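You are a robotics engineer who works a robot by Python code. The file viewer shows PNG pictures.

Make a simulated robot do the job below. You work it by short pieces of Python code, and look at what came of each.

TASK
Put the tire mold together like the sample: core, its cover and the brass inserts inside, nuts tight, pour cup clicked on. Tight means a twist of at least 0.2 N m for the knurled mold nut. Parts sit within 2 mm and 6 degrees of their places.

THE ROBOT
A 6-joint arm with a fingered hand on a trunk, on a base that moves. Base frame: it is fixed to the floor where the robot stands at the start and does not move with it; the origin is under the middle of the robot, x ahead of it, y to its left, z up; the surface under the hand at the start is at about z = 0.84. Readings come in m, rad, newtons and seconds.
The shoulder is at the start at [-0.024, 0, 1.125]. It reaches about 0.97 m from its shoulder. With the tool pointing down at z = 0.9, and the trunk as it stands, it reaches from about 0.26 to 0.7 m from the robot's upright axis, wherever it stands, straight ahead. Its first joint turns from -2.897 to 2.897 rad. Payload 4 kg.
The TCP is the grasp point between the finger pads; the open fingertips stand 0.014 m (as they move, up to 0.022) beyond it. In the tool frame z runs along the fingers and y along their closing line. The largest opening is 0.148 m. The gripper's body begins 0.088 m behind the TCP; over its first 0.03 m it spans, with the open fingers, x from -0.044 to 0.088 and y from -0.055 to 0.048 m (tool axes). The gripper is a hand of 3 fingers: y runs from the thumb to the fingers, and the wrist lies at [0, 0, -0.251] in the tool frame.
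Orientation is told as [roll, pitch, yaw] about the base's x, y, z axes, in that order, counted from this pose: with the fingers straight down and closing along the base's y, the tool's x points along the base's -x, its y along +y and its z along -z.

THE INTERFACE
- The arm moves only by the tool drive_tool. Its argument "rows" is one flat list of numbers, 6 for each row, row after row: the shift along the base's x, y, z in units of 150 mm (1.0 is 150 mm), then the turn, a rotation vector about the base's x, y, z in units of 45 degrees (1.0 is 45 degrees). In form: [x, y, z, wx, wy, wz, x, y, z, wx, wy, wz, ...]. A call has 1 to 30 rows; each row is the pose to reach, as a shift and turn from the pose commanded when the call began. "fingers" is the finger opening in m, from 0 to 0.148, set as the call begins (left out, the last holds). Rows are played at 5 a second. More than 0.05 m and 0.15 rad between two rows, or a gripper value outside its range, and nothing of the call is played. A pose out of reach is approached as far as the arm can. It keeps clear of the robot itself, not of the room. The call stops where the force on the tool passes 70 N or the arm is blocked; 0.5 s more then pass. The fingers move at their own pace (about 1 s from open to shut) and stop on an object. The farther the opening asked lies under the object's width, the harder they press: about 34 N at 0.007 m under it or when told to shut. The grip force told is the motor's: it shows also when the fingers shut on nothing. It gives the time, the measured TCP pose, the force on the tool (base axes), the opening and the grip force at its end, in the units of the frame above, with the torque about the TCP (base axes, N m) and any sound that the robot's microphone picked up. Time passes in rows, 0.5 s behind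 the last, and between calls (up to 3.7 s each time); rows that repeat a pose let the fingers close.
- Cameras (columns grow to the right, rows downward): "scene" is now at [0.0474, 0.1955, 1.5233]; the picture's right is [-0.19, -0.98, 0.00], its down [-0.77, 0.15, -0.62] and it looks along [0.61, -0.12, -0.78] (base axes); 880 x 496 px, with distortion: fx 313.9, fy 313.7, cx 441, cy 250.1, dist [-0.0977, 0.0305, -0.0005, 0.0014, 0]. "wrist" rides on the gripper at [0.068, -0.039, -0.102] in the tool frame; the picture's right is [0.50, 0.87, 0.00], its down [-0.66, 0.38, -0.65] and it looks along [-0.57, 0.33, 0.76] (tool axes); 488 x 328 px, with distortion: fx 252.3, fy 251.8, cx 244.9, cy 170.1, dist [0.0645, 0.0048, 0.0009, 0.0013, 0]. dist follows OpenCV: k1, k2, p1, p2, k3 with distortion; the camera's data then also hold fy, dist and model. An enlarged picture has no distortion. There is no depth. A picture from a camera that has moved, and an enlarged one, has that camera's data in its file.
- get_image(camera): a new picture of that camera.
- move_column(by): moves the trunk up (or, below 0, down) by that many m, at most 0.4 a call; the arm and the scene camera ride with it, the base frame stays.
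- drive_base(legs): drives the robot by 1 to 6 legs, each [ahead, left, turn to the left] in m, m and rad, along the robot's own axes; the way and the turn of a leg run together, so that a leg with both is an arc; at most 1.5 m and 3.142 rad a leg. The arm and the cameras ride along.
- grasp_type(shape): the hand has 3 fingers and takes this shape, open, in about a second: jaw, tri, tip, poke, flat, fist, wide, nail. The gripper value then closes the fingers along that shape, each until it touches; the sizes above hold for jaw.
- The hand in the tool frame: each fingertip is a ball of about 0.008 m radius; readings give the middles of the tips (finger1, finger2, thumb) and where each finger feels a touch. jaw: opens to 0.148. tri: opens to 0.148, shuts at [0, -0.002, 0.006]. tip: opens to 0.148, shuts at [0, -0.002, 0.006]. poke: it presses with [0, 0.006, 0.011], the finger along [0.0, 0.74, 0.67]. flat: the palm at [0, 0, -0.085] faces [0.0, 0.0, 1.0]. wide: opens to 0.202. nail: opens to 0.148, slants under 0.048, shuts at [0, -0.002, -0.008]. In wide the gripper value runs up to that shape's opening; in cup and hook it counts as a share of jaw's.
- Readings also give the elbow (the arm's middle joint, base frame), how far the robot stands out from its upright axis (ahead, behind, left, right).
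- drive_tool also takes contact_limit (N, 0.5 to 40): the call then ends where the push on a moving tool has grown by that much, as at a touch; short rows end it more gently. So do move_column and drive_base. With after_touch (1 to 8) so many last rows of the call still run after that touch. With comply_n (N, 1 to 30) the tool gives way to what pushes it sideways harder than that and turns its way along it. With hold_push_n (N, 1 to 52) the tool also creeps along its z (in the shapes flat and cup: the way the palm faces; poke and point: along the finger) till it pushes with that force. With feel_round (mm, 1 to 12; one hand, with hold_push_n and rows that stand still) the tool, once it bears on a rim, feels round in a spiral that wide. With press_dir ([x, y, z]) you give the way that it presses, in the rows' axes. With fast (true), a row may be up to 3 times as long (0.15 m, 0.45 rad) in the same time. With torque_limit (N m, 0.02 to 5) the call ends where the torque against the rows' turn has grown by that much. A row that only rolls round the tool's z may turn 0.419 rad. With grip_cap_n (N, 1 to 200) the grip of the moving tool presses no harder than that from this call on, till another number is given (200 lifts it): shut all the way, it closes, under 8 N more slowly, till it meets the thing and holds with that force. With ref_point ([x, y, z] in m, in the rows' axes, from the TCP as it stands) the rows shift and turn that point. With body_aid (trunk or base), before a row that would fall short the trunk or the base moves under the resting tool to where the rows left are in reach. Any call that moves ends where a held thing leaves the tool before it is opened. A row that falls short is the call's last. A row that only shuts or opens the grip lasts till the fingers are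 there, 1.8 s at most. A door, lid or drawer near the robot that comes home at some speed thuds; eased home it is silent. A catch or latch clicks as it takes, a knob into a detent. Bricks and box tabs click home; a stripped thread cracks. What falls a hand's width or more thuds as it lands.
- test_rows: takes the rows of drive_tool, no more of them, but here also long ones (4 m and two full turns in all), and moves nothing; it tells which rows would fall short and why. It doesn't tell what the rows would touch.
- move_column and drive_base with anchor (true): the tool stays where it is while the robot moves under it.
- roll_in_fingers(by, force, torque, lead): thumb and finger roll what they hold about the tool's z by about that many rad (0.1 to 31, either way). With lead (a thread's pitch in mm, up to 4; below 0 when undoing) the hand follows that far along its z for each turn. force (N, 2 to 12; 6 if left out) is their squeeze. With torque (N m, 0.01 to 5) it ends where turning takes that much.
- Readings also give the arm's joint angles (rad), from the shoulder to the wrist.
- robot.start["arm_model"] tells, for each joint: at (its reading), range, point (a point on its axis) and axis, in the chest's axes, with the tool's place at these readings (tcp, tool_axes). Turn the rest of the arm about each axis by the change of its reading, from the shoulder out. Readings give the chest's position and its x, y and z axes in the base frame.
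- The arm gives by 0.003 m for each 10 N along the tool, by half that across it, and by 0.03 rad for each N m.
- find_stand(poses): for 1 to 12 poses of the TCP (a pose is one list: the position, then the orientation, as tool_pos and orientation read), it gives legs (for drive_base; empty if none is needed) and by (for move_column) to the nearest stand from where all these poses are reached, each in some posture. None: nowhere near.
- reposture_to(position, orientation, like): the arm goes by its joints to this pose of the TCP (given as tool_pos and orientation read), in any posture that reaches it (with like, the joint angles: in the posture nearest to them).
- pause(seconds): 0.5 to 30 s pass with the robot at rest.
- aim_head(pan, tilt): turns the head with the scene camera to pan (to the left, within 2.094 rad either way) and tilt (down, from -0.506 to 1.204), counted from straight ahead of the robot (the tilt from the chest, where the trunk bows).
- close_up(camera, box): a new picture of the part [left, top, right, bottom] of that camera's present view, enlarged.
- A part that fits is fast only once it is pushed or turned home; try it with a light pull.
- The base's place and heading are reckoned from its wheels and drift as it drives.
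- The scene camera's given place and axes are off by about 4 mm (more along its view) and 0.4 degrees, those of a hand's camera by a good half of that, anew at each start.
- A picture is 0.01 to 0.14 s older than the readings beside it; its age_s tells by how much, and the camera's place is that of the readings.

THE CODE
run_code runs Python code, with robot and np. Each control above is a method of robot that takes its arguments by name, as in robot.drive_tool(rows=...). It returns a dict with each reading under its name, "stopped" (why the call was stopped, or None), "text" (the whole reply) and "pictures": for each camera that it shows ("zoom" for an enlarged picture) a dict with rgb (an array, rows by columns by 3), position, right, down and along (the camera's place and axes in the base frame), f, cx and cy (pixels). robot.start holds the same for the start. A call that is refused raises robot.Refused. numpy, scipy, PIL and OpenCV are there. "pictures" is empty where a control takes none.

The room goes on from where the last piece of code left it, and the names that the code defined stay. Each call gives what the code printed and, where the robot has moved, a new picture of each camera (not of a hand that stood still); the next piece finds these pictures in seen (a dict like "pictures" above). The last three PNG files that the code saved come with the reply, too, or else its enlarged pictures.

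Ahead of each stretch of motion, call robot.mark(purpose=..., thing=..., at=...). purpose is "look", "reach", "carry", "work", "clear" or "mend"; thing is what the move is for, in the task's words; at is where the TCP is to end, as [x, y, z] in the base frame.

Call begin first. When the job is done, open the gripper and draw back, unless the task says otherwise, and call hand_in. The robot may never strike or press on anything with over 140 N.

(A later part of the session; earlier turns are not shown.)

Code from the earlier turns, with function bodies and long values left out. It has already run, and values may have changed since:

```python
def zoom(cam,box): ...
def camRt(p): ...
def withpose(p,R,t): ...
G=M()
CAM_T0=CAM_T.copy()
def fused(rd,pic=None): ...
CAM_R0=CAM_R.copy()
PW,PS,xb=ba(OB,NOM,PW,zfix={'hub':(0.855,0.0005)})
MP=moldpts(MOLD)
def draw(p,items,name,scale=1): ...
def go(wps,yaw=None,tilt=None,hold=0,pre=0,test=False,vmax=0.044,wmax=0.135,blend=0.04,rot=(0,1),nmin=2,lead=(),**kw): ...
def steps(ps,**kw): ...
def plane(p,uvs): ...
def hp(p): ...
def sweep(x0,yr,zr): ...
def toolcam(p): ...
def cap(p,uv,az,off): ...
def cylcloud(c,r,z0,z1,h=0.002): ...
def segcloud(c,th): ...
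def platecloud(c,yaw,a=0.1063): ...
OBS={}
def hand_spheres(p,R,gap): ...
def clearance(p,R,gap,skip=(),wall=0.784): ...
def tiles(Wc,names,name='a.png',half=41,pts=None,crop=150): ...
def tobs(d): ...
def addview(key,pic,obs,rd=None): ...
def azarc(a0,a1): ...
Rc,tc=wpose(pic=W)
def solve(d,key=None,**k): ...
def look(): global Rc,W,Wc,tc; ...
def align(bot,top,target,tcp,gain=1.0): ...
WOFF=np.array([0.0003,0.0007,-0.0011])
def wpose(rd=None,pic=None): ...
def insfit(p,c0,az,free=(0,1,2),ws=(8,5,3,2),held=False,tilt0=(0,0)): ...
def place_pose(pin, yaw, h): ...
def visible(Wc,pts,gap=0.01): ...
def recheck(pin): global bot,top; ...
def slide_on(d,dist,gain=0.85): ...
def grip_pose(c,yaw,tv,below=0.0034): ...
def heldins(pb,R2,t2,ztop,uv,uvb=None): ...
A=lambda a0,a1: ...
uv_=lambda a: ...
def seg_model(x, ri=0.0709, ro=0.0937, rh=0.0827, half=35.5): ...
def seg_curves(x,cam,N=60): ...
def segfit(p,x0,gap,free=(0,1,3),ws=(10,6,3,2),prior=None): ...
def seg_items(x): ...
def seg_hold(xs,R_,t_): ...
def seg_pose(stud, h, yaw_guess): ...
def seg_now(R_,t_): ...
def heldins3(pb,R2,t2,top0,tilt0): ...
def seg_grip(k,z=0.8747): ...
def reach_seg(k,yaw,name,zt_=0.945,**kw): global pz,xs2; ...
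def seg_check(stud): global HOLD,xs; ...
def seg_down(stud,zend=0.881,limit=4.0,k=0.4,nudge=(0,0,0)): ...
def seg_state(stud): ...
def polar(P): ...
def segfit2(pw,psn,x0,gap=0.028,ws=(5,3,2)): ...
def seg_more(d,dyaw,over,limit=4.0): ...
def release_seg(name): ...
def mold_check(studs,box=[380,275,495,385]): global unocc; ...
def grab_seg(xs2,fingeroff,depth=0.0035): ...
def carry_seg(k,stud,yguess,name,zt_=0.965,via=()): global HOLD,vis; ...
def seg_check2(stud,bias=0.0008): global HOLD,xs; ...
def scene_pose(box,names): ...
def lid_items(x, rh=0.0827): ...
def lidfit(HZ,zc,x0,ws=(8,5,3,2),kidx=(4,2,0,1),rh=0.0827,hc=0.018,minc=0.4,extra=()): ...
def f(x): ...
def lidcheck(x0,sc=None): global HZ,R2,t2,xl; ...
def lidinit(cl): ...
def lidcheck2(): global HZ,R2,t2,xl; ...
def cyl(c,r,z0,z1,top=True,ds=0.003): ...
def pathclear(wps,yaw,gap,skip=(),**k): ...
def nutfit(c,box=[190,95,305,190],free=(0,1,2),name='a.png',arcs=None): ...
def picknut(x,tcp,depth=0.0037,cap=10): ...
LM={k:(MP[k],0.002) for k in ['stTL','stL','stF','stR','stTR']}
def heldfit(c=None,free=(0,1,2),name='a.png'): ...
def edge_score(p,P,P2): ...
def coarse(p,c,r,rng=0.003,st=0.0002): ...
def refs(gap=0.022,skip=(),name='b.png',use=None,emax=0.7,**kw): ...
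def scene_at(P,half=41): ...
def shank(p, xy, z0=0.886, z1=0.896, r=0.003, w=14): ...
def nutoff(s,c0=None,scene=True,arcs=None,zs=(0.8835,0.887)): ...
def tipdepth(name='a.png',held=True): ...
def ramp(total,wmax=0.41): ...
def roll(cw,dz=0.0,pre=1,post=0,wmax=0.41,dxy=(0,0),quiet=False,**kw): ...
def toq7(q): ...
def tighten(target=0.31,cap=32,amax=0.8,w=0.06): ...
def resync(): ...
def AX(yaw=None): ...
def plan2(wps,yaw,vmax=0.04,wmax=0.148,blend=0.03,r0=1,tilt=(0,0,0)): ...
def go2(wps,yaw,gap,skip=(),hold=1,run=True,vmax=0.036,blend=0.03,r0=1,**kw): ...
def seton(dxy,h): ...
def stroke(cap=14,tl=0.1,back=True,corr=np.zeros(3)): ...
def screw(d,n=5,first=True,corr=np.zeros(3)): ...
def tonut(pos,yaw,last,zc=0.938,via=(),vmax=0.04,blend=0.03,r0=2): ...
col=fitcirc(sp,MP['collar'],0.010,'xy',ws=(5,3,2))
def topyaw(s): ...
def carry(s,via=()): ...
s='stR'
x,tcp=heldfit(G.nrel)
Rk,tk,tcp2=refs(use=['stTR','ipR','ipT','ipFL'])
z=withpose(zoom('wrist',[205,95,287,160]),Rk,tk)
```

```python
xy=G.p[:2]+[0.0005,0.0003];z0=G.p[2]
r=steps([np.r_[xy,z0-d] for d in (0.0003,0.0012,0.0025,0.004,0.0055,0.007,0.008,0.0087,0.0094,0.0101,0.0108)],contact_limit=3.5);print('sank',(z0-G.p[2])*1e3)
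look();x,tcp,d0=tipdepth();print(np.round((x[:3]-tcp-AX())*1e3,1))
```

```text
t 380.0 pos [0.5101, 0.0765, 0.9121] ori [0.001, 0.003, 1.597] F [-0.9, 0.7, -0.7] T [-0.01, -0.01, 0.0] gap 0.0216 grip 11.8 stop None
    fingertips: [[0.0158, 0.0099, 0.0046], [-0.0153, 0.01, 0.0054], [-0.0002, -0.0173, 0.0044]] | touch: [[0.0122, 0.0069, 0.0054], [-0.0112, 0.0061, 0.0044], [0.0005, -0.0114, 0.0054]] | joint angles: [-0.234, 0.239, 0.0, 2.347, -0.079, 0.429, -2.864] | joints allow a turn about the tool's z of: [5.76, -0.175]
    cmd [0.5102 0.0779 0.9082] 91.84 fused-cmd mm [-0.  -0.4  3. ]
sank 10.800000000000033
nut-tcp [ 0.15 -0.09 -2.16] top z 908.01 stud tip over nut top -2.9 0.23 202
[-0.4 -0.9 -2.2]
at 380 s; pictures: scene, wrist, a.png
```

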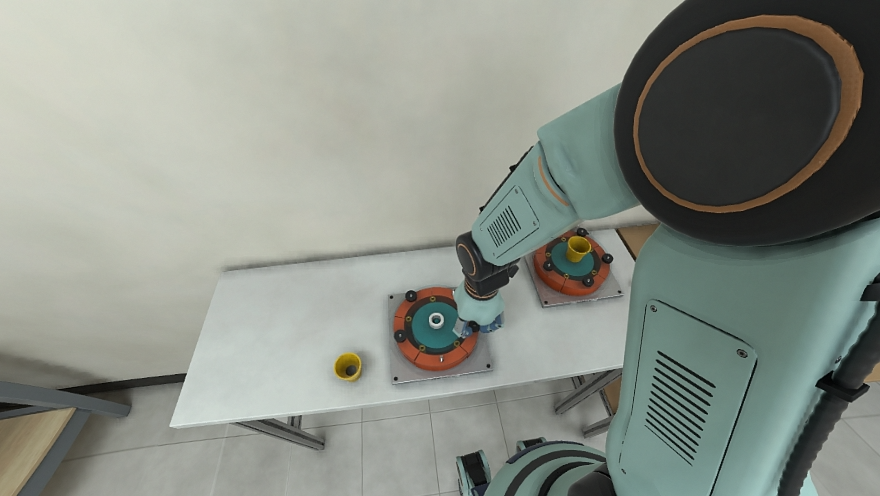

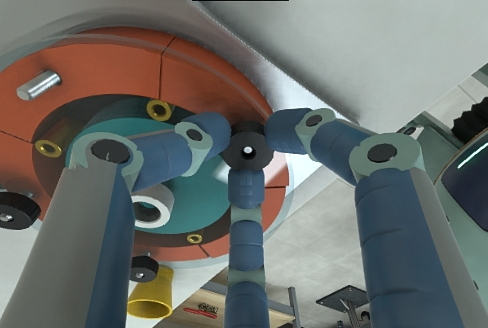

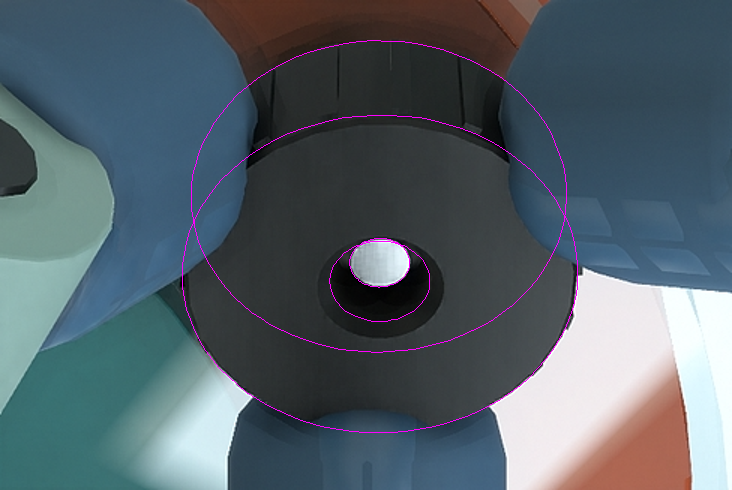

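```python
print(r['text']);print({k:v for k,v in r.items() if k not in('text','pictures')}.keys())
print(robot.test_rows(rows=[0,0,-0.005/0.15,0,0,0])['text'])
W2=robot.get_image(camera='wrist');print(W2['text'])
R_,t_=camRt(W2['pictures']['wrist']);print(t_-R_@CAM_R0.T@CAM_T0)
```

```text
time: 380.0
tool_pos: [0.5101, 0.0765, 0.9121]
orientation: [0.001, 0.003, 1.597]
ft_force: [-0.9, 0.7, -0.7]
wrist_torque: [-0.01, -0.01, 0.0]
finger_gap: 0.0216
grip_force: 11.8
shape: tip
fingertips: [[0.0158, 0.0099, 0.0046], [-0.0153, 0.01, 0.0054], [-0.0002, -0.0173, 0.0044]]
touch: [[0.0122, 0.0069, 0.0054], [-0.0112, 0.0061, 0.0044], [0.0005, -0.0114, 0.0054]]
joint angles: [-0.234, 0.239, 0.0, 2.347, -0.079, 0.429, -2.864]
elbow: [0.337, 0.0276, 1.4609]
joints allow a turn about the tool's z of: [5.76, -0.175]
trunk travel left (down, up): [-0.275, 0.042]
robot x, y, heading: [0.1954, 0.0004, 0.005]
stands out: [0.376, 0.278, 0.347, 0.26]
chest position: [0.1424, 0.0004, 1.1288]
chest axes: [[0.9912, -0.0014, -0.1321], [0.0014, 1.0, -0.0001], [0.1321, -0.0001, 0.9912]]
head pan, tilt: [-0.19, 0.897]
dict_keys(['stopped', 'time', 'tool_pos', 'orientation', 'ft_force', 'wrist_torque', 'finger_gap', 'grip_force', 'shape', 'fingertips', 'touch', 'joint angles', 'elbow', "joints allow a turn about the tool's z of", 'trunk travel left (down, up)', 'robot x, y, heading', 'stands out', 'chest position', 'chest axes', 'head pan, tilt'])
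every row is in reach
fingertips at the last pose, as now bent (base frame): [[0.501, 0.061, 0.9], [0.5, 0.092, 0.9], [0.527, 0.078, 0.9]]
taken
[0.5091 0.0767 0.9115]
at 380 s; pictures: scene, wrist
```

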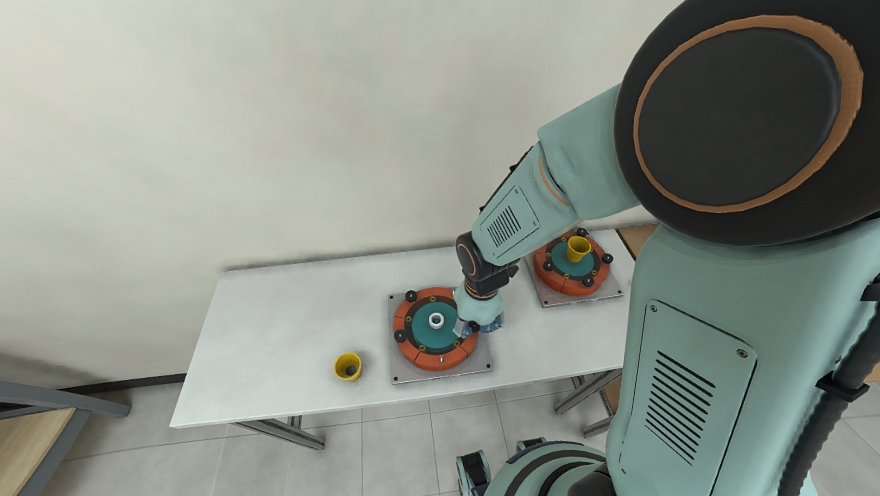

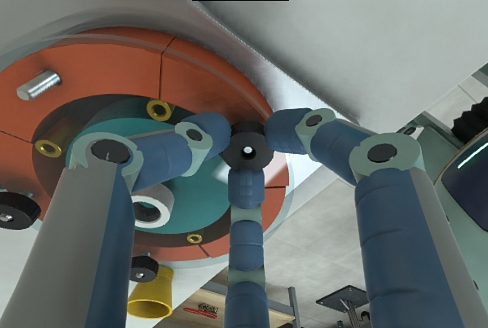

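```python
G.p[2]=0.9108
def screw(d,n=5,first=True,corr=np.zeros(3),cap=18):
    global x,tcp
    for i in range(n):
        r=stroke(cap=cap,back=not(first and i==0),corr=corr);look();x,tcp,d2=tipdepth()
        e=x[:3]-tcp-AX()+[0,0,0.0032];print('    off axis',np.round(e*1e3,1))
        corr=np.where(np.abs(e)>0.0005,0.6*e,0)
        if r['stopped'] or d2-d<0.0005: break
        d=d2
    G.corr=corr
    return r,d2
robot.mark(purpose='work',thing='knurled mold nut',at=[float(G.p[0]),float(G.p[1]),0.907])
r,d=screw(d0)
```

```text
t 383.5 (+3.5) turned 5.70 yaw -235.0 q7 2.822 pos [0.5096, 0.077, 0.9102] F [-2.5, 0.0, 3.2] T [0.06, -0.01, 0.02] gap 0.0228 grip 17.6 stop None
nut-tcp [-0.09  0.45 -1.35] top z 907.09 stud tip over nut top -2.1 0.15 200
    off axis [-0.1 -0.5  1.9]
t 387.9 (+4.4) turned -5.66 yaw 89.4 q7 -2.822 pos [0.5109, 0.0784, 0.9095] F [-0.1, 0.6, -0.3] T [0.01, 0.0, -0.02] gap 0.0344 grip 0.0 stop None
t 392.5 (+4.6) turned 5.66 yaw -235.0 q7 2.813 pos [0.51, 0.0783, 0.9079] F [-2.8, 0.3, -0.1] T [-0.06, 0.02, 0.02] gap 0.0209 grip 18.1 stop None
nut-tcp [-0.57  0.35 -1.56] top z 905.19 stud tip over nut top -1.2 0.21 200
    off axis [-0.6 -0.6  1.6]
t 397.0 (+4.5) turned -5.65 yaw 88.9 q7 -2.82 pos [0.5084, 0.0772, 0.9109] F [0.5, -0.4, 0.6] T [-0.01, 0.02, 0.01] gap 0.0352 grip 0.0 stop None
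t 401.6 (+4.6) turned 5.66 yaw -235.4 q7 2.817 pos [0.5095, 0.077, 0.9091] F [0.2, -0.2, -0.6] T [0.04, 0.01, 0.05] gap 0.0212 grip 18.2 stop None
nut-tcp [-0.29  0.82 -2.66] top z 904.87 stud tip over nut top -0.3 0.14 198
    off axis [-0.3 -0.1  0.5]
t 406.0 (+4.4) turned -5.66 yaw 88.7 q7 -2.836 pos [0.5108, 0.0766, 0.9105] F [-0.7, 0.2, -0.1] T [0.01, 0.0, -0.04] gap 0.0337 grip 0.1 stop None
t 410.6 (+4.6) turned 5.68 yaw -236.5 q7 2.848 pos [0.509, 0.0772, 0.9083] F [-1.5, 0.4, -0.7] T [0.03, 0.03, 0.02] gap 0.0212 grip 17.5 stop None
nut-tcp [-0.58  1.42 -3.9 ] top z 902.91 stud tip over nut top 0.9 0.5 147
    off axis [-0.6  0.5 -0.7]
t 415.1 (+4.5) turned -5.69 yaw 89.4 q7 -2.826 pos [0.509, 0.0765, 0.9092] F [-0.2, 0.4, -0.4] T [0.01, 0.01, 0.0] gap 0.0355 grip 0.1 stop None
t 418.8 (+3.7) turned 4.17 yaw -149.3 q7 1.328 pos [0.5109, 0.079, 0.9076] F [5.8, 2.7, 1.1] T [-0.05, 0.02, 0.13] gap 0.0221 grip 17.6 stop stopped in row 14: the torque grew by the amount asked; the commanded pose is now the measured one
nut-tcp [-3.16 -1.55 -2.33] top z 904.18 stud tip over nut top 1.2 0.45 158
    off axis [-2.2 -1.6  0.9]
at 419 s; pictures: scene, wrist, a.png
```

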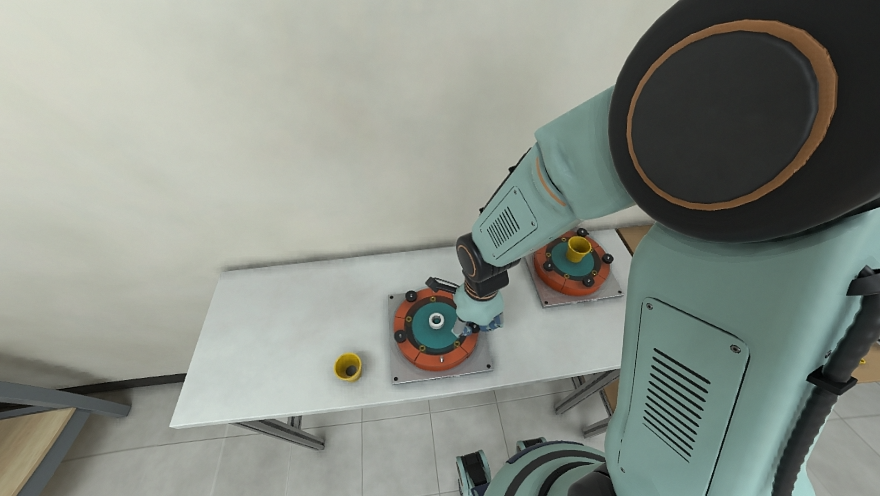

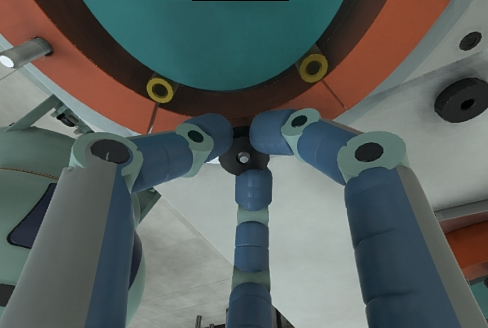

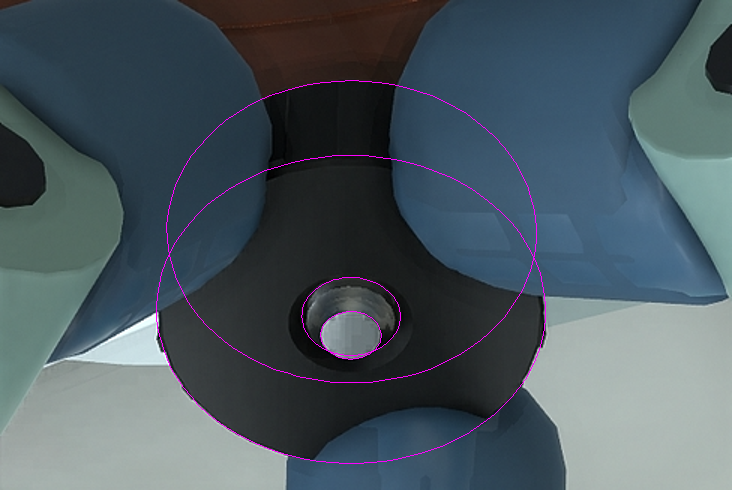

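```python
r=tighten(target=0.32,amax=0.9)
look();x,tcp,d2=tipdepth();print(np.round((x[:3]-tcp-AX())*1e3,1))
```

```text
t 421.9 (+3.1) turned 0.31 yaw -167.1 q7 1.641 pos [0.5107, 0.0787, 0.9072] F [-7.3, 18.5, 0.7] T [0.21, -0.11, -0.15] gap 0.0216 grip 31.8 stop stopped in row 8: the torque grew by the amount asked; the commanded pose is now the measured one
nut-tcp [ 1.04 -1.06 -0.75] top z 904.85 stud tip over nut top 0.3 0.45 69
[ 1.9 -1.4 -0.8]
at 422 s; pictures: scene, wrist, a.png
```

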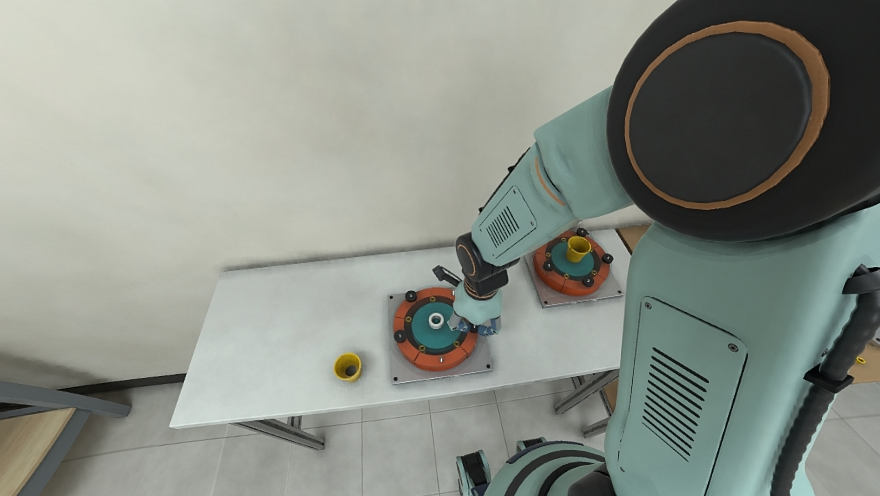

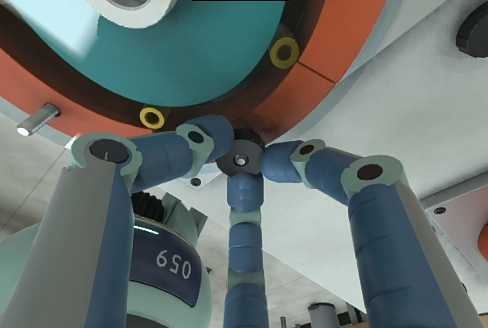

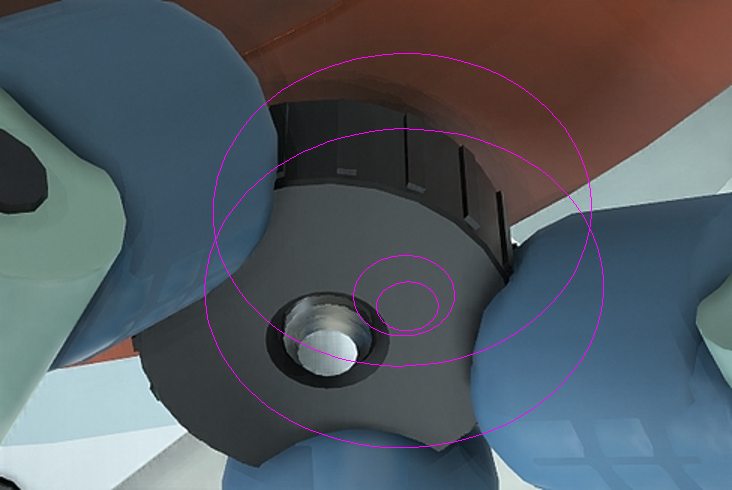

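```python
robot.mark(purpose='mend',thing='knurled mold nut',at=[0.5092,0.0768,0.9075])
r=steps([G.p],fingers=0.034);resync()
look();x,tcp,d2=tipdepth(held=False);e=x[:3]-tcp-AX();print(np.round(e*1e3,1))
```

```text
t 423.6 pos [0.507, 0.0785, 0.9133] ori [0.0, 0.008, -2.923] F [-9.8, 0.0, 19.6] T [-0.08, -0.16, -0.05] gap 0.0366 grip 0.1 stop None
    mean force: [-3.94, 8.2, 8.75] | fingertips: [[0.0128, 0.009, -0.0002], [-0.0229, 0.0138, 0.0055], [-0.0002, -0.0258, 0.0063]] | touch: [[0.0097, 0.007, 0.0076], -, -] | joint angles: [-0.234, 0.232, 0.0, 2.354, -0.073, 0.419, 1.651] | joints allow a turn about the tool's z of: [1.396, -4.538]
    cmd [0.5109 0.0787 0.9068] -167.13 fused-cmd mm [-4.  -0.1  6.3]
resync [0.5069 0.0786 0.9131] -167.5222120821228 [ 0.0024 -0.0088  0.    ]
nut-tcp [-0.01 -0.98 -7.84] top z 903.96 stud tip over nut top 1.2 0.41 236
[ 0.9 -1.3 -7.8]
at 424 s; pictures: scene, wrist, a.png
```

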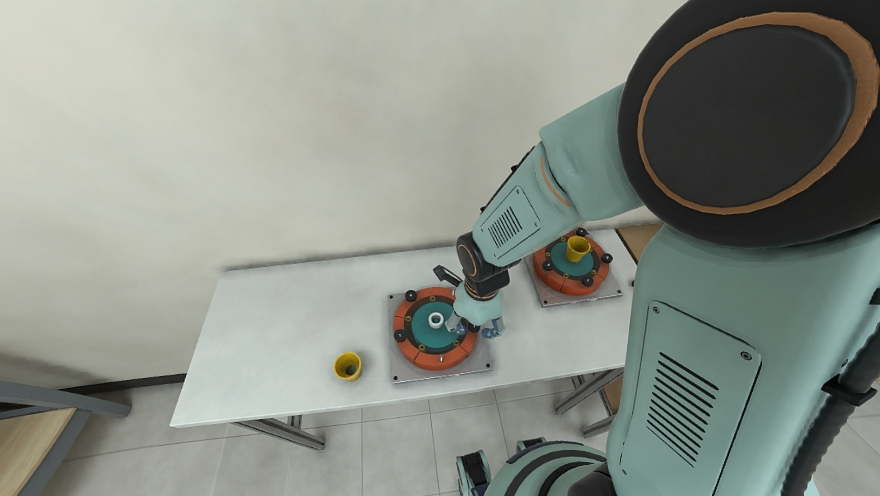

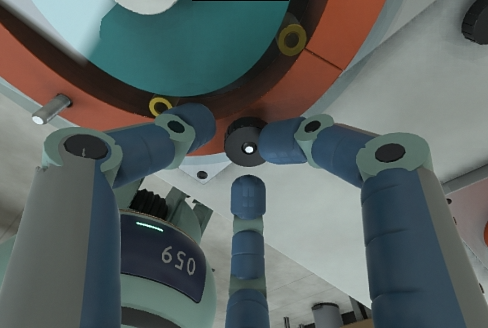

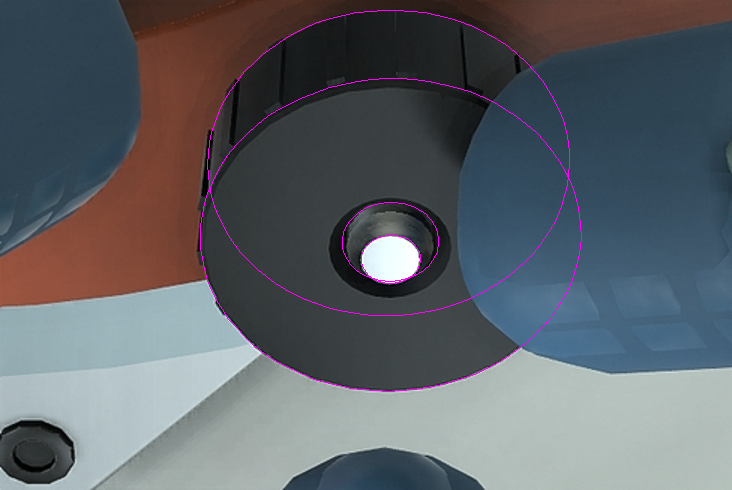

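```python
G.p=np.array([0.5105,0.0783,0.9070]);G.tilt=np.zeros(3)
r=steps([G.p+[0,0,d] for d in (0.004,0.009,0.013,0.015,0.015)]);resync()
look();x,tcp=nutfit(np.r_[MP[s][:2],0.9035]);e=x[:3]-tcp-AX();print(np.round(e*1e3,1))
print(robot.test_rows(rows=[0,0,0,0,0,0])['text'])
```

```text
t 424.7 pos [0.5111, 0.0777, 0.923] ori [-0.001, 0.009, -2.916] F [0.4, 0.0, 0.4] T [0.01, -0.01, 0.0] gap 0.0355 grip 0.0 stop None
    fingertips: [[0.022, 0.012, 0.0052], [-0.0223, 0.0133, 0.0061], [0.0001, -0.0244, 0.0063]] | joint angles: [-0.232, 0.211, 0.0, 2.342, -0.065, 0.454, 1.632] | joints allow a turn about the tool's z of: [1.396, -4.538]
    cmd [0.5105 0.0783 0.922 ] -167.52 fused-cmd mm [1.2 0.  0. ]
resync [0.5117 0.0783 0.922 ] -167.06733401697662 [ 0.0031 -0.0073  0.    ]
nut [508.  77. 904.] tilt [0. 0.] 0.35 174 nut-tcp [ -3.69  -1.29 -16.99]
[ -2.8  -1.6 -17. ]
every row is in reach
fingertips at the last pose, as now bent (base frame): [[0.536, 0.071, 0.916], [0.493, 0.06, 0.916], [0.506, 0.102, 0.916]]
at 425 s; pictures: scene, wrist, a.png
```

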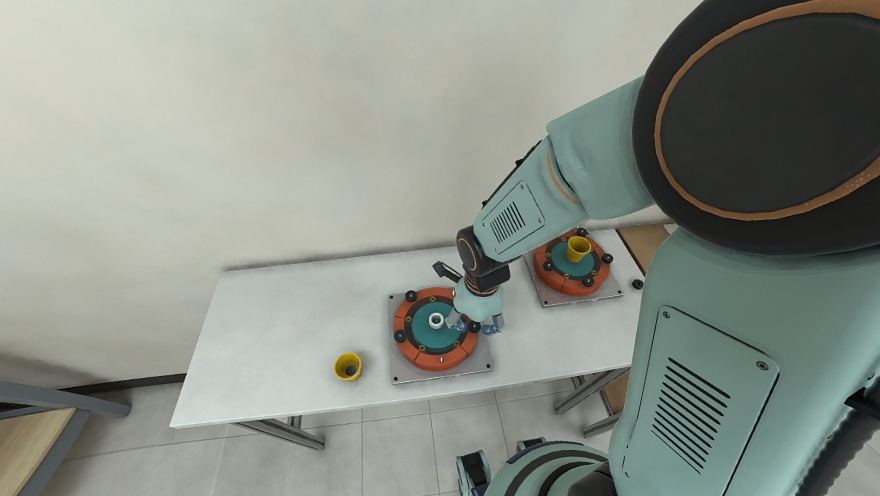

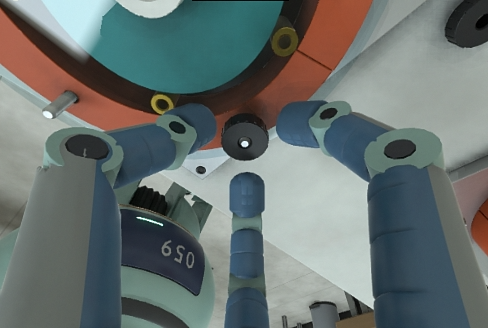

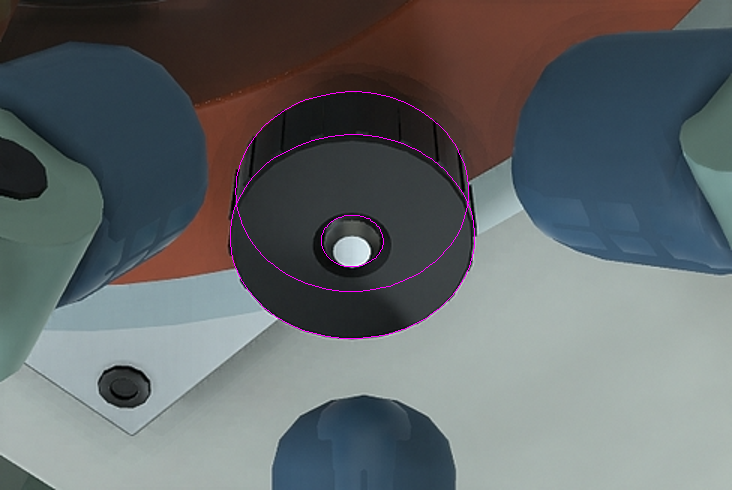

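```python
xy=G.p[:2]+[-0.0028,-0.0014]
r=go([np.r_[xy,0.917],np.r_[xy,0.9081]],tilt=[0,0,0],vmax=0.005,blend=0.003,contact_limit=4)
robot.mark(purpose='work',thing='knurled mold nut',at=[float(G.p[0]),float(G.p[1]),0.908])
def tighten(target=0.28,cap=27,amax=0.9,w=0.05):
    t0=G.last['wrist_torque'][2] if G.last['grip_force']>3 else 0;amax=min(amax,toq7(2.86))
    return roll(amax,wmax=w,pre=1,fingers=0.0,grip_cap_n=cap,torque_limit=float(max(0.05,target-max(0,t0))))
if not r['stopped']:
    r=tighten();print(r['fingertips'])
look();x,tcp,d2=tipdepth();print(np.round((x[:3]-tcp-AX())*1e3,1))
```

```text
t 426.3 pos [0.5083, 0.0767, 0.908] ori [-0.006, -0.002, -2.915] F [-0.1, 0.9, 0.3] T [-0.01, 0.01, 0.02] gap 0.0354 grip 0.0 stop None
    fingertips: [[0.0222, 0.0126, 0.0057], [-0.0223, 0.0133, 0.0061], [0.0001, -0.0244, 0.0063]] | joint angles: [-0.225, 0.244, 0.0, 2.351, -0.058, 0.421, 1.621] | joints allow a turn about the tool's z of: [1.396, -4.538]
    cmd [0.5089 0.0769 0.9081] -167.07 n 6 fused-cmd mm [-0.2 -0.  -0.2]
t 430.0 (+3.7) turned 0.36 yaw -187.7 q7 1.984 pos [0.5101, 0.0758, 0.9073] F [0.9, -0.2, 0.0] T [-0.03, 0.04, 0.31] gap 0.023 grip 27.2 stop stopped in row 11: the torque grew by the amount asked; the commanded pose is now the measured one
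[[0.0161, 0.0075, 0.0049], [-0.0139, 0.0091, 0.0051], [-0.0001, -0.0165, 0.0044]]
nut-tcp [-0.87  0.99 -2.94] top z 902.72 stud tip over nut top 1.3 0.53 174
[-0.2  0.4 -2.9]
at 430 s; pictures: scene, wrist, a.png
```

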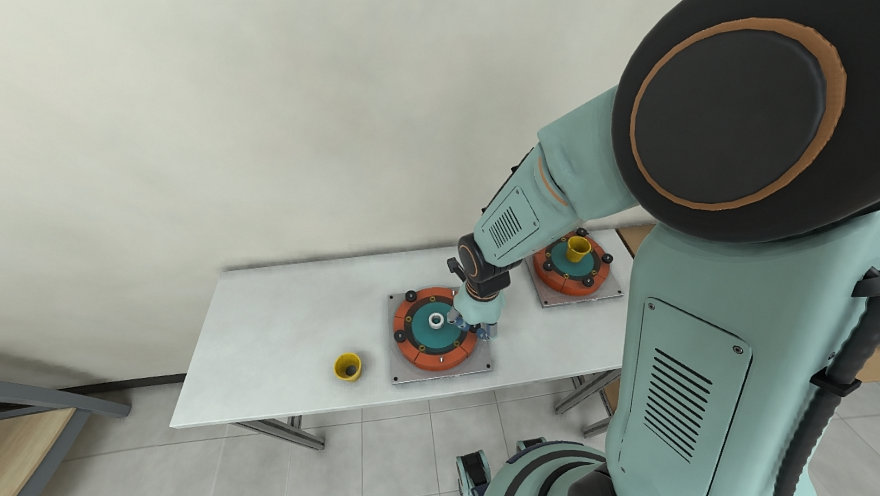

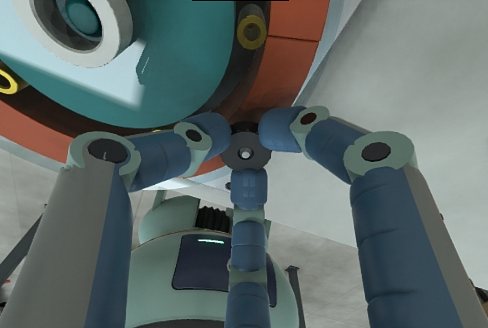

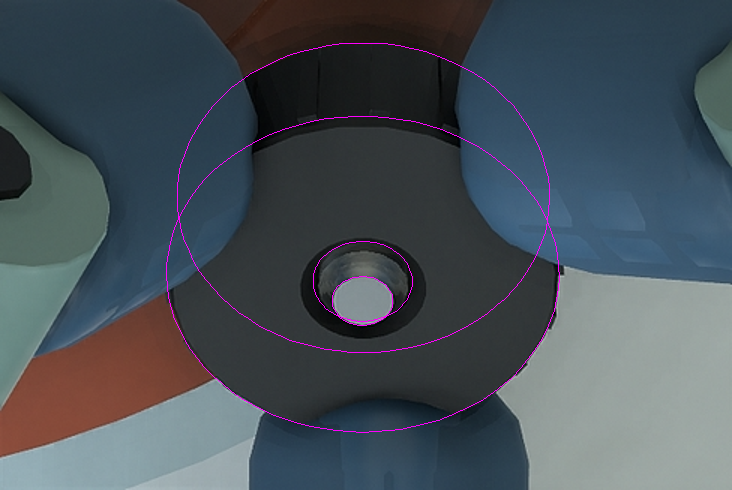

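```python
OBS['nR']=cyl(MP['stR'],0.0133,0.8905,0.9025)
n3=PW['nut3']+[-0.0005,0,0]
r=tonut(n3,-110,'nR')
z=withpose(zoom('wrist',[190,95,305,190]),Rc,tc)
x,tcp=nutfit(coarse(z,n3,0.013,rng=0.005,st=0.0004))
```

```text
t 431.3 pos [0.5098, 0.0757, 0.9069] ori [-0.004, 0.0, 2.994] F [-0.2, -0.2, 0.3] T [0.04, -0.02, 0.0] gap 0.0328 grip 0.1 stop None
    mean force: [0.15, 0.24, 0.53] | fingertips: [[0.0214, 0.0107, 0.0062], [-0.0203, 0.0123, 0.0052], [-0.0001, -0.0237, 0.0062]] | joint angles: [-0.225, 0.246, 0.0, 2.356, -0.061, 0.408, 1.997] | joints allow a turn about the tool's z of: [1.047, -4.887]
    cmd [0.5089 0.0769 0.9081] -187.71 fused-cmd mm [ 0.6 -0.5 -1.5]
resync [0.5095 0.0764 0.9066] -188.48170868638624 [ 0.0049 -0.0012  0.    ]
13 [(4, 'lid'), (14, 'lid'), (19, 'studs'), (24, 'studs'), (28, 'lid'), (25, 'lid'), (24, 'lid'), (28, 'lid'), (35, 'lid'), (34, 'lid'), (20, 'nut3'), (12, 'nut3'), (9, 'nut3')]
t 434.5 pos [0.6308, 0.0113, 0.8761] ori [0.002, 0.005, -1.919] F [-0.3, 0.0, 0.8] T [0.0, 0.0, 0.0] gap 0.0333 grip 0.1 stop None
    fingertips: [[0.0212, 0.0118, 0.0053], [-0.0208, 0.0118, 0.0057], [-0.0001, -0.0237, 0.0062]] | joint angles: [-0.024, 0.501, 0.0, 1.981, 0.0, 0.525, 0.37] | joints allow a turn about the tool's z of: [2.618, -3.316]
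    cmd [0.6306 0.0104 0.874 ] -110 fused-cmd mm [0.3 1.1 0.7]
nut [630.2  11.  852.5] tilt [0. 0.] 0.2 216 nut-tcp [ -0.97  -0.52 -21.33]
at 435 s; pictures: scene, wrist, a.png
```

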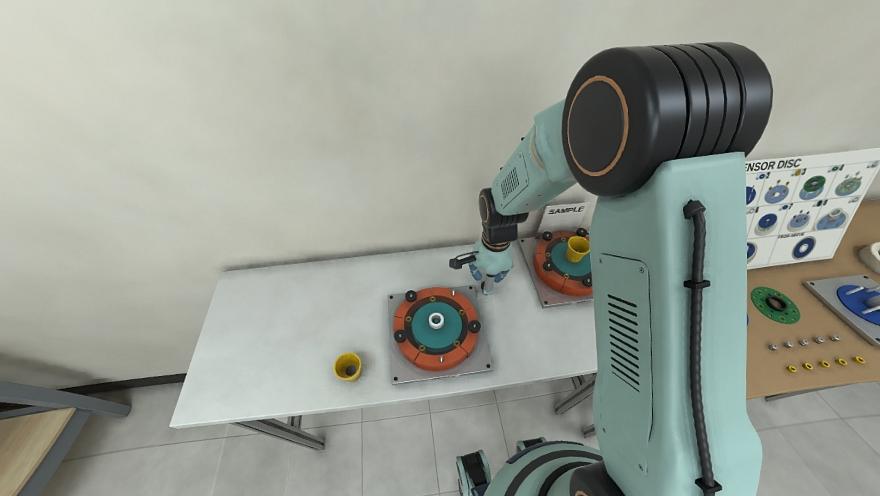

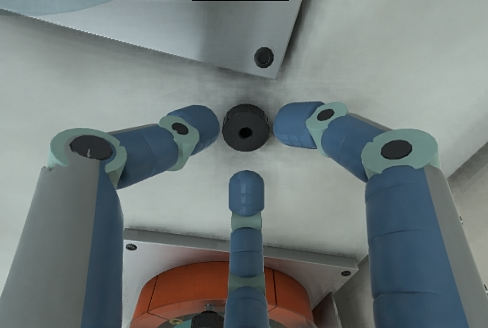

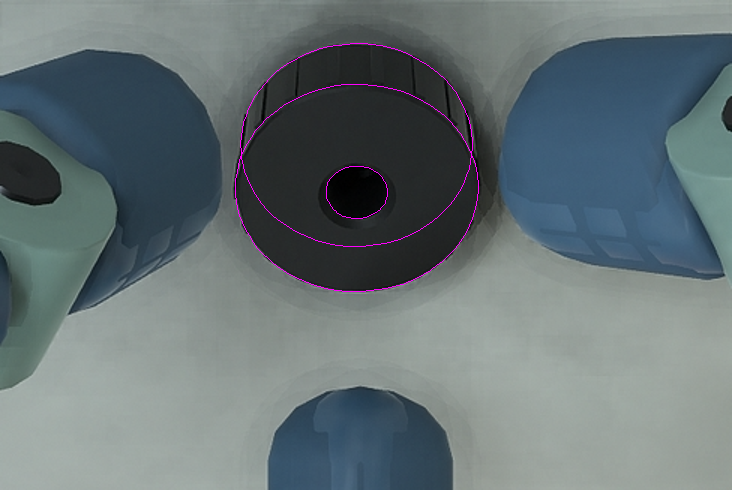

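```python
r=picknut(np.r_[x[:3]-AX(),0,0],tcp,depth=0.0042,cap=12)
x,tcp=heldfit(AX()+[0,0,-0.003]);G.nrel=x[:3]-tcp;print('off axis',(G.nrel-AX())*1e3)
assert r is not None and 0.019<r['finger_gap']<0.025 and abs(G.nrel[2]+0.003)<0.0015
del OBS['nut3']
for k in('stL','stR'): LM.pop(k,None)
for k in('stTL','stL','stR'): LM['t'+k]=(MP[k],0.002)
s='stTR';r=carry(s)
x,tcp=heldfit(AX()+[0,0,-0.003]);G.nrel=x[:3]-tcp
Rk,tk,tcp2=refs(skip=(s,'collar'));print('by landmarks',np.round((G.nrel+tcp2-MP[s]-[0,0,0.0126])*1e3,2))
z=withpose(zoom('wrist',[205,95,287,160]),Rk,tk)
draw(z,[('circ',np.r_[MP[s][:2],zz],0.003) for zz in (0.8827,0.8887,0.9028)],'c.png',1.5)
```

```text
t 435.8 pos [0.6302, 0.0103, 0.8569] ori [0.002, 0.005, -1.921] F [0.6, 0.4, -0.3] T [0.0, 0.0, 0.03] gap 0.0333 grip 0.1 stop None
    fingertips: [[0.0212, 0.0118, 0.0053], [-0.0208, 0.0118, 0.0057], [-0.0001, -0.0237, 0.0062]] | joint angles: [-0.023, 0.536, 0.0, 1.983, 0.0, 0.489, 0.37] | joints allow a turn about the tool's z of: [2.618, -3.316]
    cmd [0.6305 0.0106 0.8573] -110 fused-cmd mm [-0.5  0.1 -0.4]
t 437.4 pos [0.6303, 0.0103, 0.857] ori [0.002, 0.005, -1.921] F [0.5, -0.6, -0.4] T [0.01, 0.0, -0.02] gap 0.0225 grip 11.9 stop None
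    mean force: [-0.15, 0.02, 0.11] | fingertips: [[0.0148, 0.0095, 0.0055], [-0.0157, 0.0093, 0.0053], [-0.0004, -0.0186, 0.0053]] | touch: [[0.011, 0.0063, 0.0054], [-0.0114, 0.0055, 0.0046], [-0.0005, -0.0121, 0.006]] | joint angles: [-0.023, 0.536, 0.0, 1.983, 0.0, 0.487, 0.37] | joints allow a turn about the tool's z of: [2.618, -3.316]
    cmd [0.6305 0.0106 0.8573] -110 fused-cmd mm [-0.2  0.1 -0.4]
nut-tcp [-0.72 -0.69 -3.3 ] tilt [0. 0.] 0.23 243
off axis [ 0.0435 -0.1505 -3.2983]
28 [(10, 'plate'), (10, 'plate'), (11, 'plate'), (11, 'plate'), (11, 'plate'), (14, 'plate'), (19, 'plate'), (27, 'plate'), (34, 'plate'), (38, 'lid'), (39, 'lid'), (41, 'lid'), (41, 'lid'), (41, 'lid'), (40, 'lid'), (38, 'lid'), (37, 'studs'), (34, 'studs'), (30, 'studs'), (25, 'studs'), (22, 'studs'), (21, 'studs'), (21, 'studs'), (20, 'studs'), (17, 'studs'), (15, 'studs'), (14, 'studs'), (14, 'studs')]
t 443.5 pos [0.6034, 0.1011, 0.9267] ori [-0.002, -0.001, 1.61] F [-1.0, 0.5, 0.1] T [0.0, 0.03, -0.01] gap 0.0234 grip 9.7 stop None
    mean force: [-0.37, -0.03, -0.06] | fingertips: [[0.016, 0.0097, 0.0061], [-0.0157, 0.0093, 0.0053], [-0.0004, -0.0186, 0.0053]] | touch: [[0.0109, 0.0059, 0.0061], [-0.0109, 0.0055, 0.0053], [-0.0005, -0.0122, 0.0051]] | joint angles: [-0.237, 0.367, 0.0, 2.028, -0.056, 0.616, -2.902] | joints allow a turn about the tool's z of: [5.934, 0.0]
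    cmd [0.6028 0.1016 0.925 ] 92.32 fused-cmd mm [ 0.5 -0.4  0.9]
nut-tcp [-0.26  0.89 -1.8 ] tilt [0. 0.] 0.39 102
sTR [-2.91  3.17] 0.62 42 False | 
tcp by picture [630.21  11.16 856.38] by readings [630.21  11.16 856.38] cmd+W [603.14 102.33 923.9 ]
by landmarks [ 26.81 -90.27 -61.85]
at 444 s; pictures: scene, wrist, a.png, b.png, c.png
```

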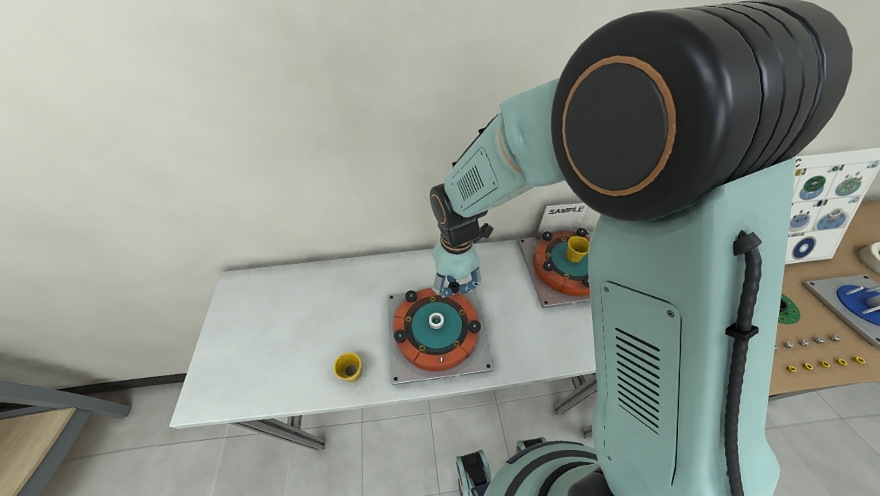

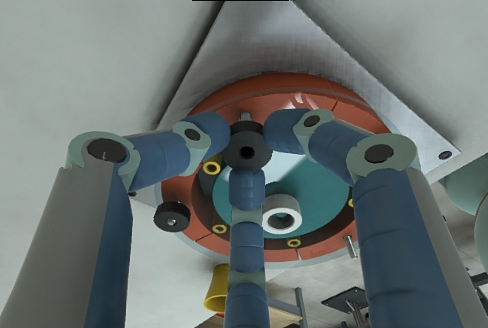

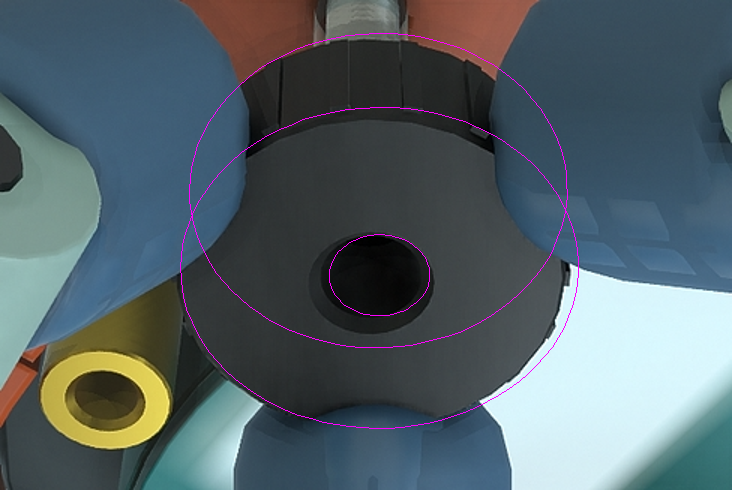

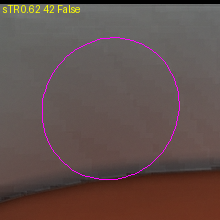

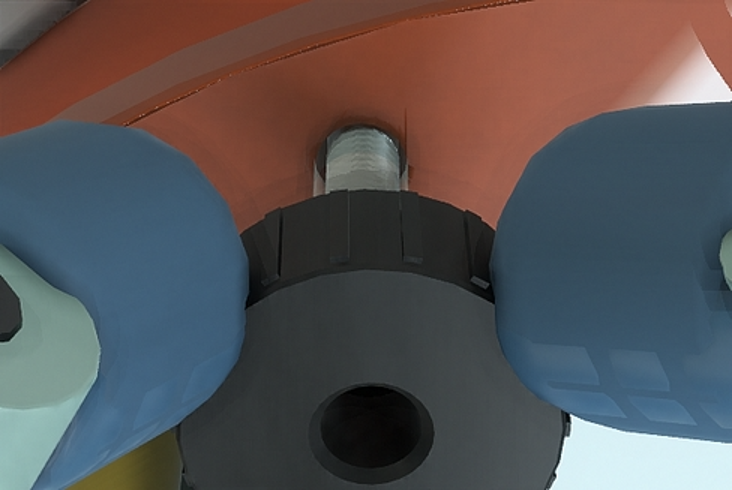

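```python
look()
x,tcp=heldfit(AX()+[0,0,-0.003]);G.nrel=x[:3]-tcp;print('off axis',(G.nrel-AX())*1e3)
Rk,tk,tcp2=refs(use=['stF','tstTL','sBR','collar','ipT','ipL','ipFL']);print('by landmarks',np.round((G.nrel+tcp2-MP[s]-[0,0,0.0126])*1e3,2))
z=withpose(zoom('wrist',[205,95,287,160]),Rk,tk)
draw(z,[('circ',np.r_[MP[s][:2],zz],0.003) for zz in (0.8827,0.8887,0.9028)],'c.png',1.5)
```

```text
nut-tcp [ 0.47  0.64 -3.16] tilt [0. 0.] 0.15 244
off axis [-0.032  -0.1543 -3.1637]
stF [2.74 0.05] 0.54 88 True | tstTL [0.77 1.88] 0.1 120 True | sBR [0.71 1.43] 0.31 81 True | collar [-0.92  2.45] 0.1 108 True | ipT [0.24 1.38] 0.57 77 False | ipL [0.61 1.18] 0.44 111 True | ipFL [0.42 1.43] 0.6 113 True | 
pnp d [-0.42 -1.48 -0.13  0.26  2.03 -0.2 ] res [ 2.3  6.6  2.3 -1.3 -1.2 -1.6 -2.3 -4.1 -1.1  0.2 -1.4 -1.7]
tcp by picture [602.59 100.54 924.6 ] by readings [603.2  101.99 924.63] cmd+W [603.14 102.33 923.9 ]
by landmarks [-0.07 -1.15  5.  ]
at 444 s; pictures: a.png, b.png, c.png
```

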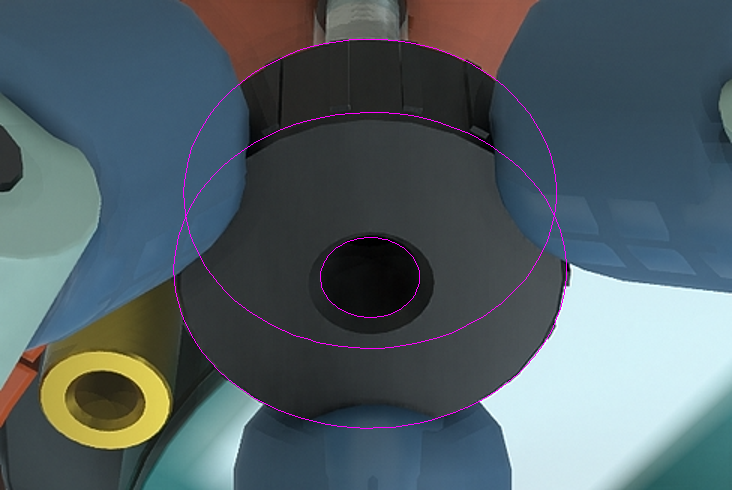

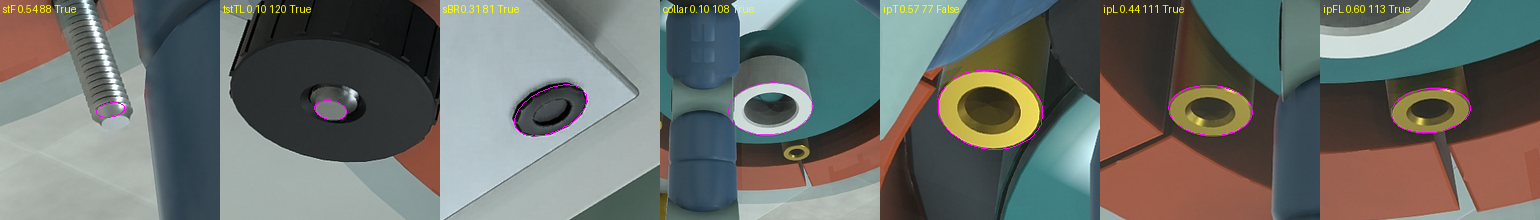

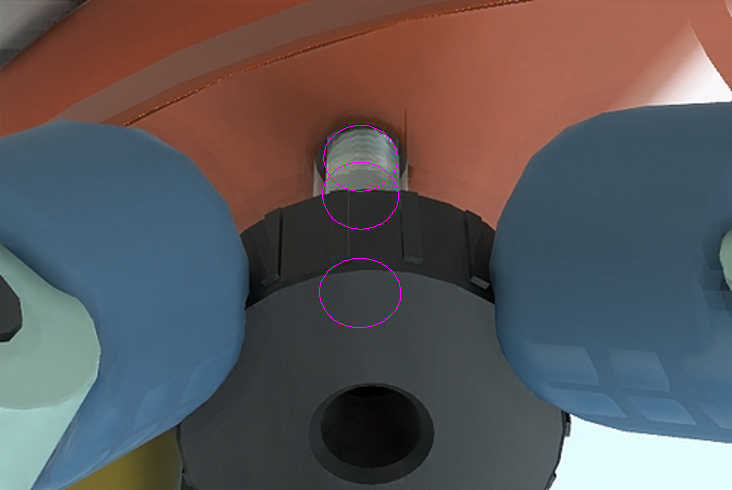

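```python
def seton(dxy,h):
    xy=G.p[:2]+np.array(dxy);z0=G.p[2]
    ds=[h*0.3,h*0.65,h-0.0005,h+0.0005,h+0.0015,h+0.003,h+0.0048,h+0.0065,h+0.0078,h+0.0086,h+0.0093,h+0.010,h+0.0107,h+0.0114,h+0.0121,h+0.0128]
    r=steps([np.r_[xy,z0-d] for d in ds],contact_limit=3.5);G.p[2]=fused(r)[0][2];print('sank',round((z0-G.p[2])*1e3,1),'expected',round((h+0.0097)*1e3,1))
    look();return tipdepth()
x,tcp,d0=seton([0.0,0.0009],0.0045);print(np.round((x[:3]-tcp-AX())*1e3,1))
```

```text
resync z
t 445.3 pos [0.6018, 0.1024, 0.9204] ori [-0.002, -0.001, 1.608] F [0.7, -0.4, 0.4] T [-0.02, -0.03, 0.03] gap 0.0227 grip 10.3 stop stopped in row 6: the force on the tool changed by as much as was asked; the commanded pose now lies on the row's line, as far along as the tool got
    fingertips: [[0.0149, 0.0093, 0.0046], [-0.0157, 0.0093, 0.0053], [-0.0004, -0.0186, 0.0053]] | touch: [[0.0114, 0.0059, 0.0047], [-0.0103, 0.0065, 0.0057], [-0.0005, -0.0128, 0.005]] | joint angles: [-0.241, 0.377, 0.0, 2.032, -0.058, 0.602, -2.896] | joints allow a turn about the tool's z of: [5.934, 0.0] | stopped in row 6: the force on the tool changed by as much as was asked; the commanded pose now lies on the row's line, as far along as the tool got
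    cmd [0.6028 0.1025 0.9201] 92.32 fused-cmd mm [-0.7  0.2  0. ]
sank 4.9 expected 14.2
nut-tcp [ 0.87  0.97 -3.36] top z 915.7 stud tip over nut top -3.1 0.15 207
[ 0.4  0.2 -3.4]
at 445 s; pictures: scene, wrist, a.png
```

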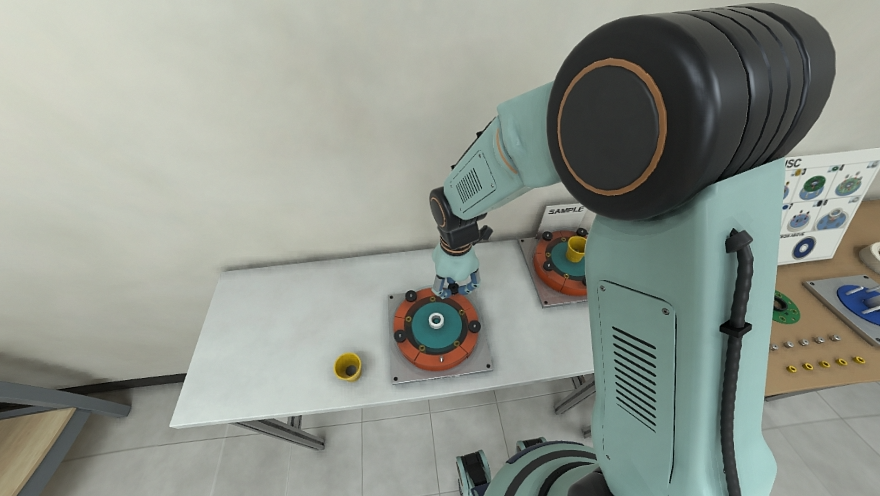

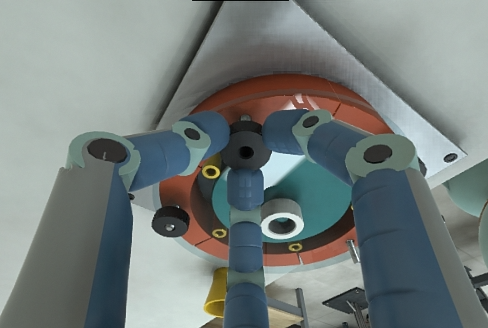

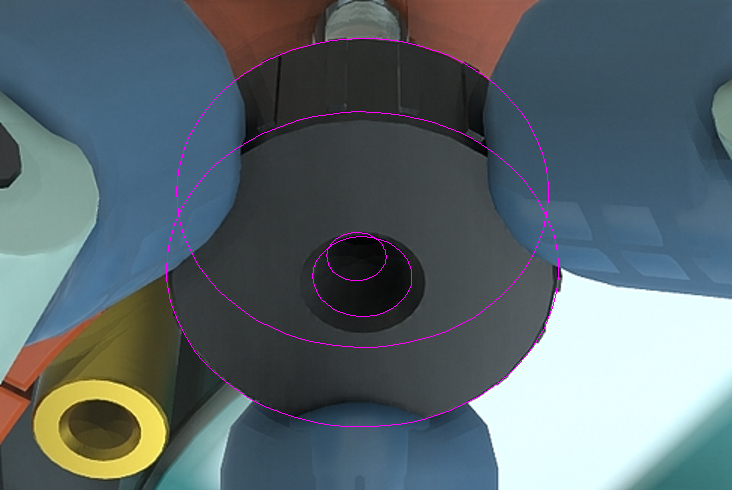

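```python
xy=G.p[:2]+[0.0007,0.0003];z0=G.p[2]
r=steps([np.r_[xy,z0-d] for d in (0.0003,0.0012,0.0025,0.004,0.0055,0.007,0.008,0.0087,0.0094,0.0101,0.0108)],contact_limit=3.5);G.p[2]=fused(r)[0][2];print('sank',(z0-G.p[2])*1e3)
look();x,tcp,d0=tipdepth();print(np.round((x[:3]-tcp-AX())*1e3,1))
```

```text
resync z
t 447.7 pos [0.6033, 0.1027, 0.9131] ori [-0.002, -0.001, 1.608] F [1.0, -1.0, -1.5] T [-0.03, 0.03, -0.01] gap 0.0235 grip 12.0 stop stopped in row 9: the force on the tool changed by as much as was asked; the commanded pose now lies on the row's line, as far along as the tool got
    fingertips: [[0.0155, 0.0082, 0.0046], [-0.0157, 0.0093, 0.0053], [-0.0004, -0.0186, 0.0053]] | touch: [[0.0108, 0.0061, 0.0049], [-0.0113, 0.0061, 0.0047], [-0.0005, -0.0131, 0.0044]] | joint angles: [-0.239, 0.396, 0.0, 2.032, -0.058, 0.583, -2.896] | joints allow a turn about the tool's z of: [5.934, 0.0] | stopped in row 9: the force on the tool changed by as much as was asked; the commanded pose now lies on the row's line, as far along as the tool got
    cmd [0.6035 0.1028 0.9122] 92.32 fused-cmd mm [-0.3 -0.   0. ]
sank 7.871676225636337
nut-tcp [ 0.54  0.75 -3.19] top z 907.99 stud tip over nut top -3.0 0.2 197
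[ 0.  -0.  -3.2]
at 448 s; pictures: scene, wrist, a.png
```

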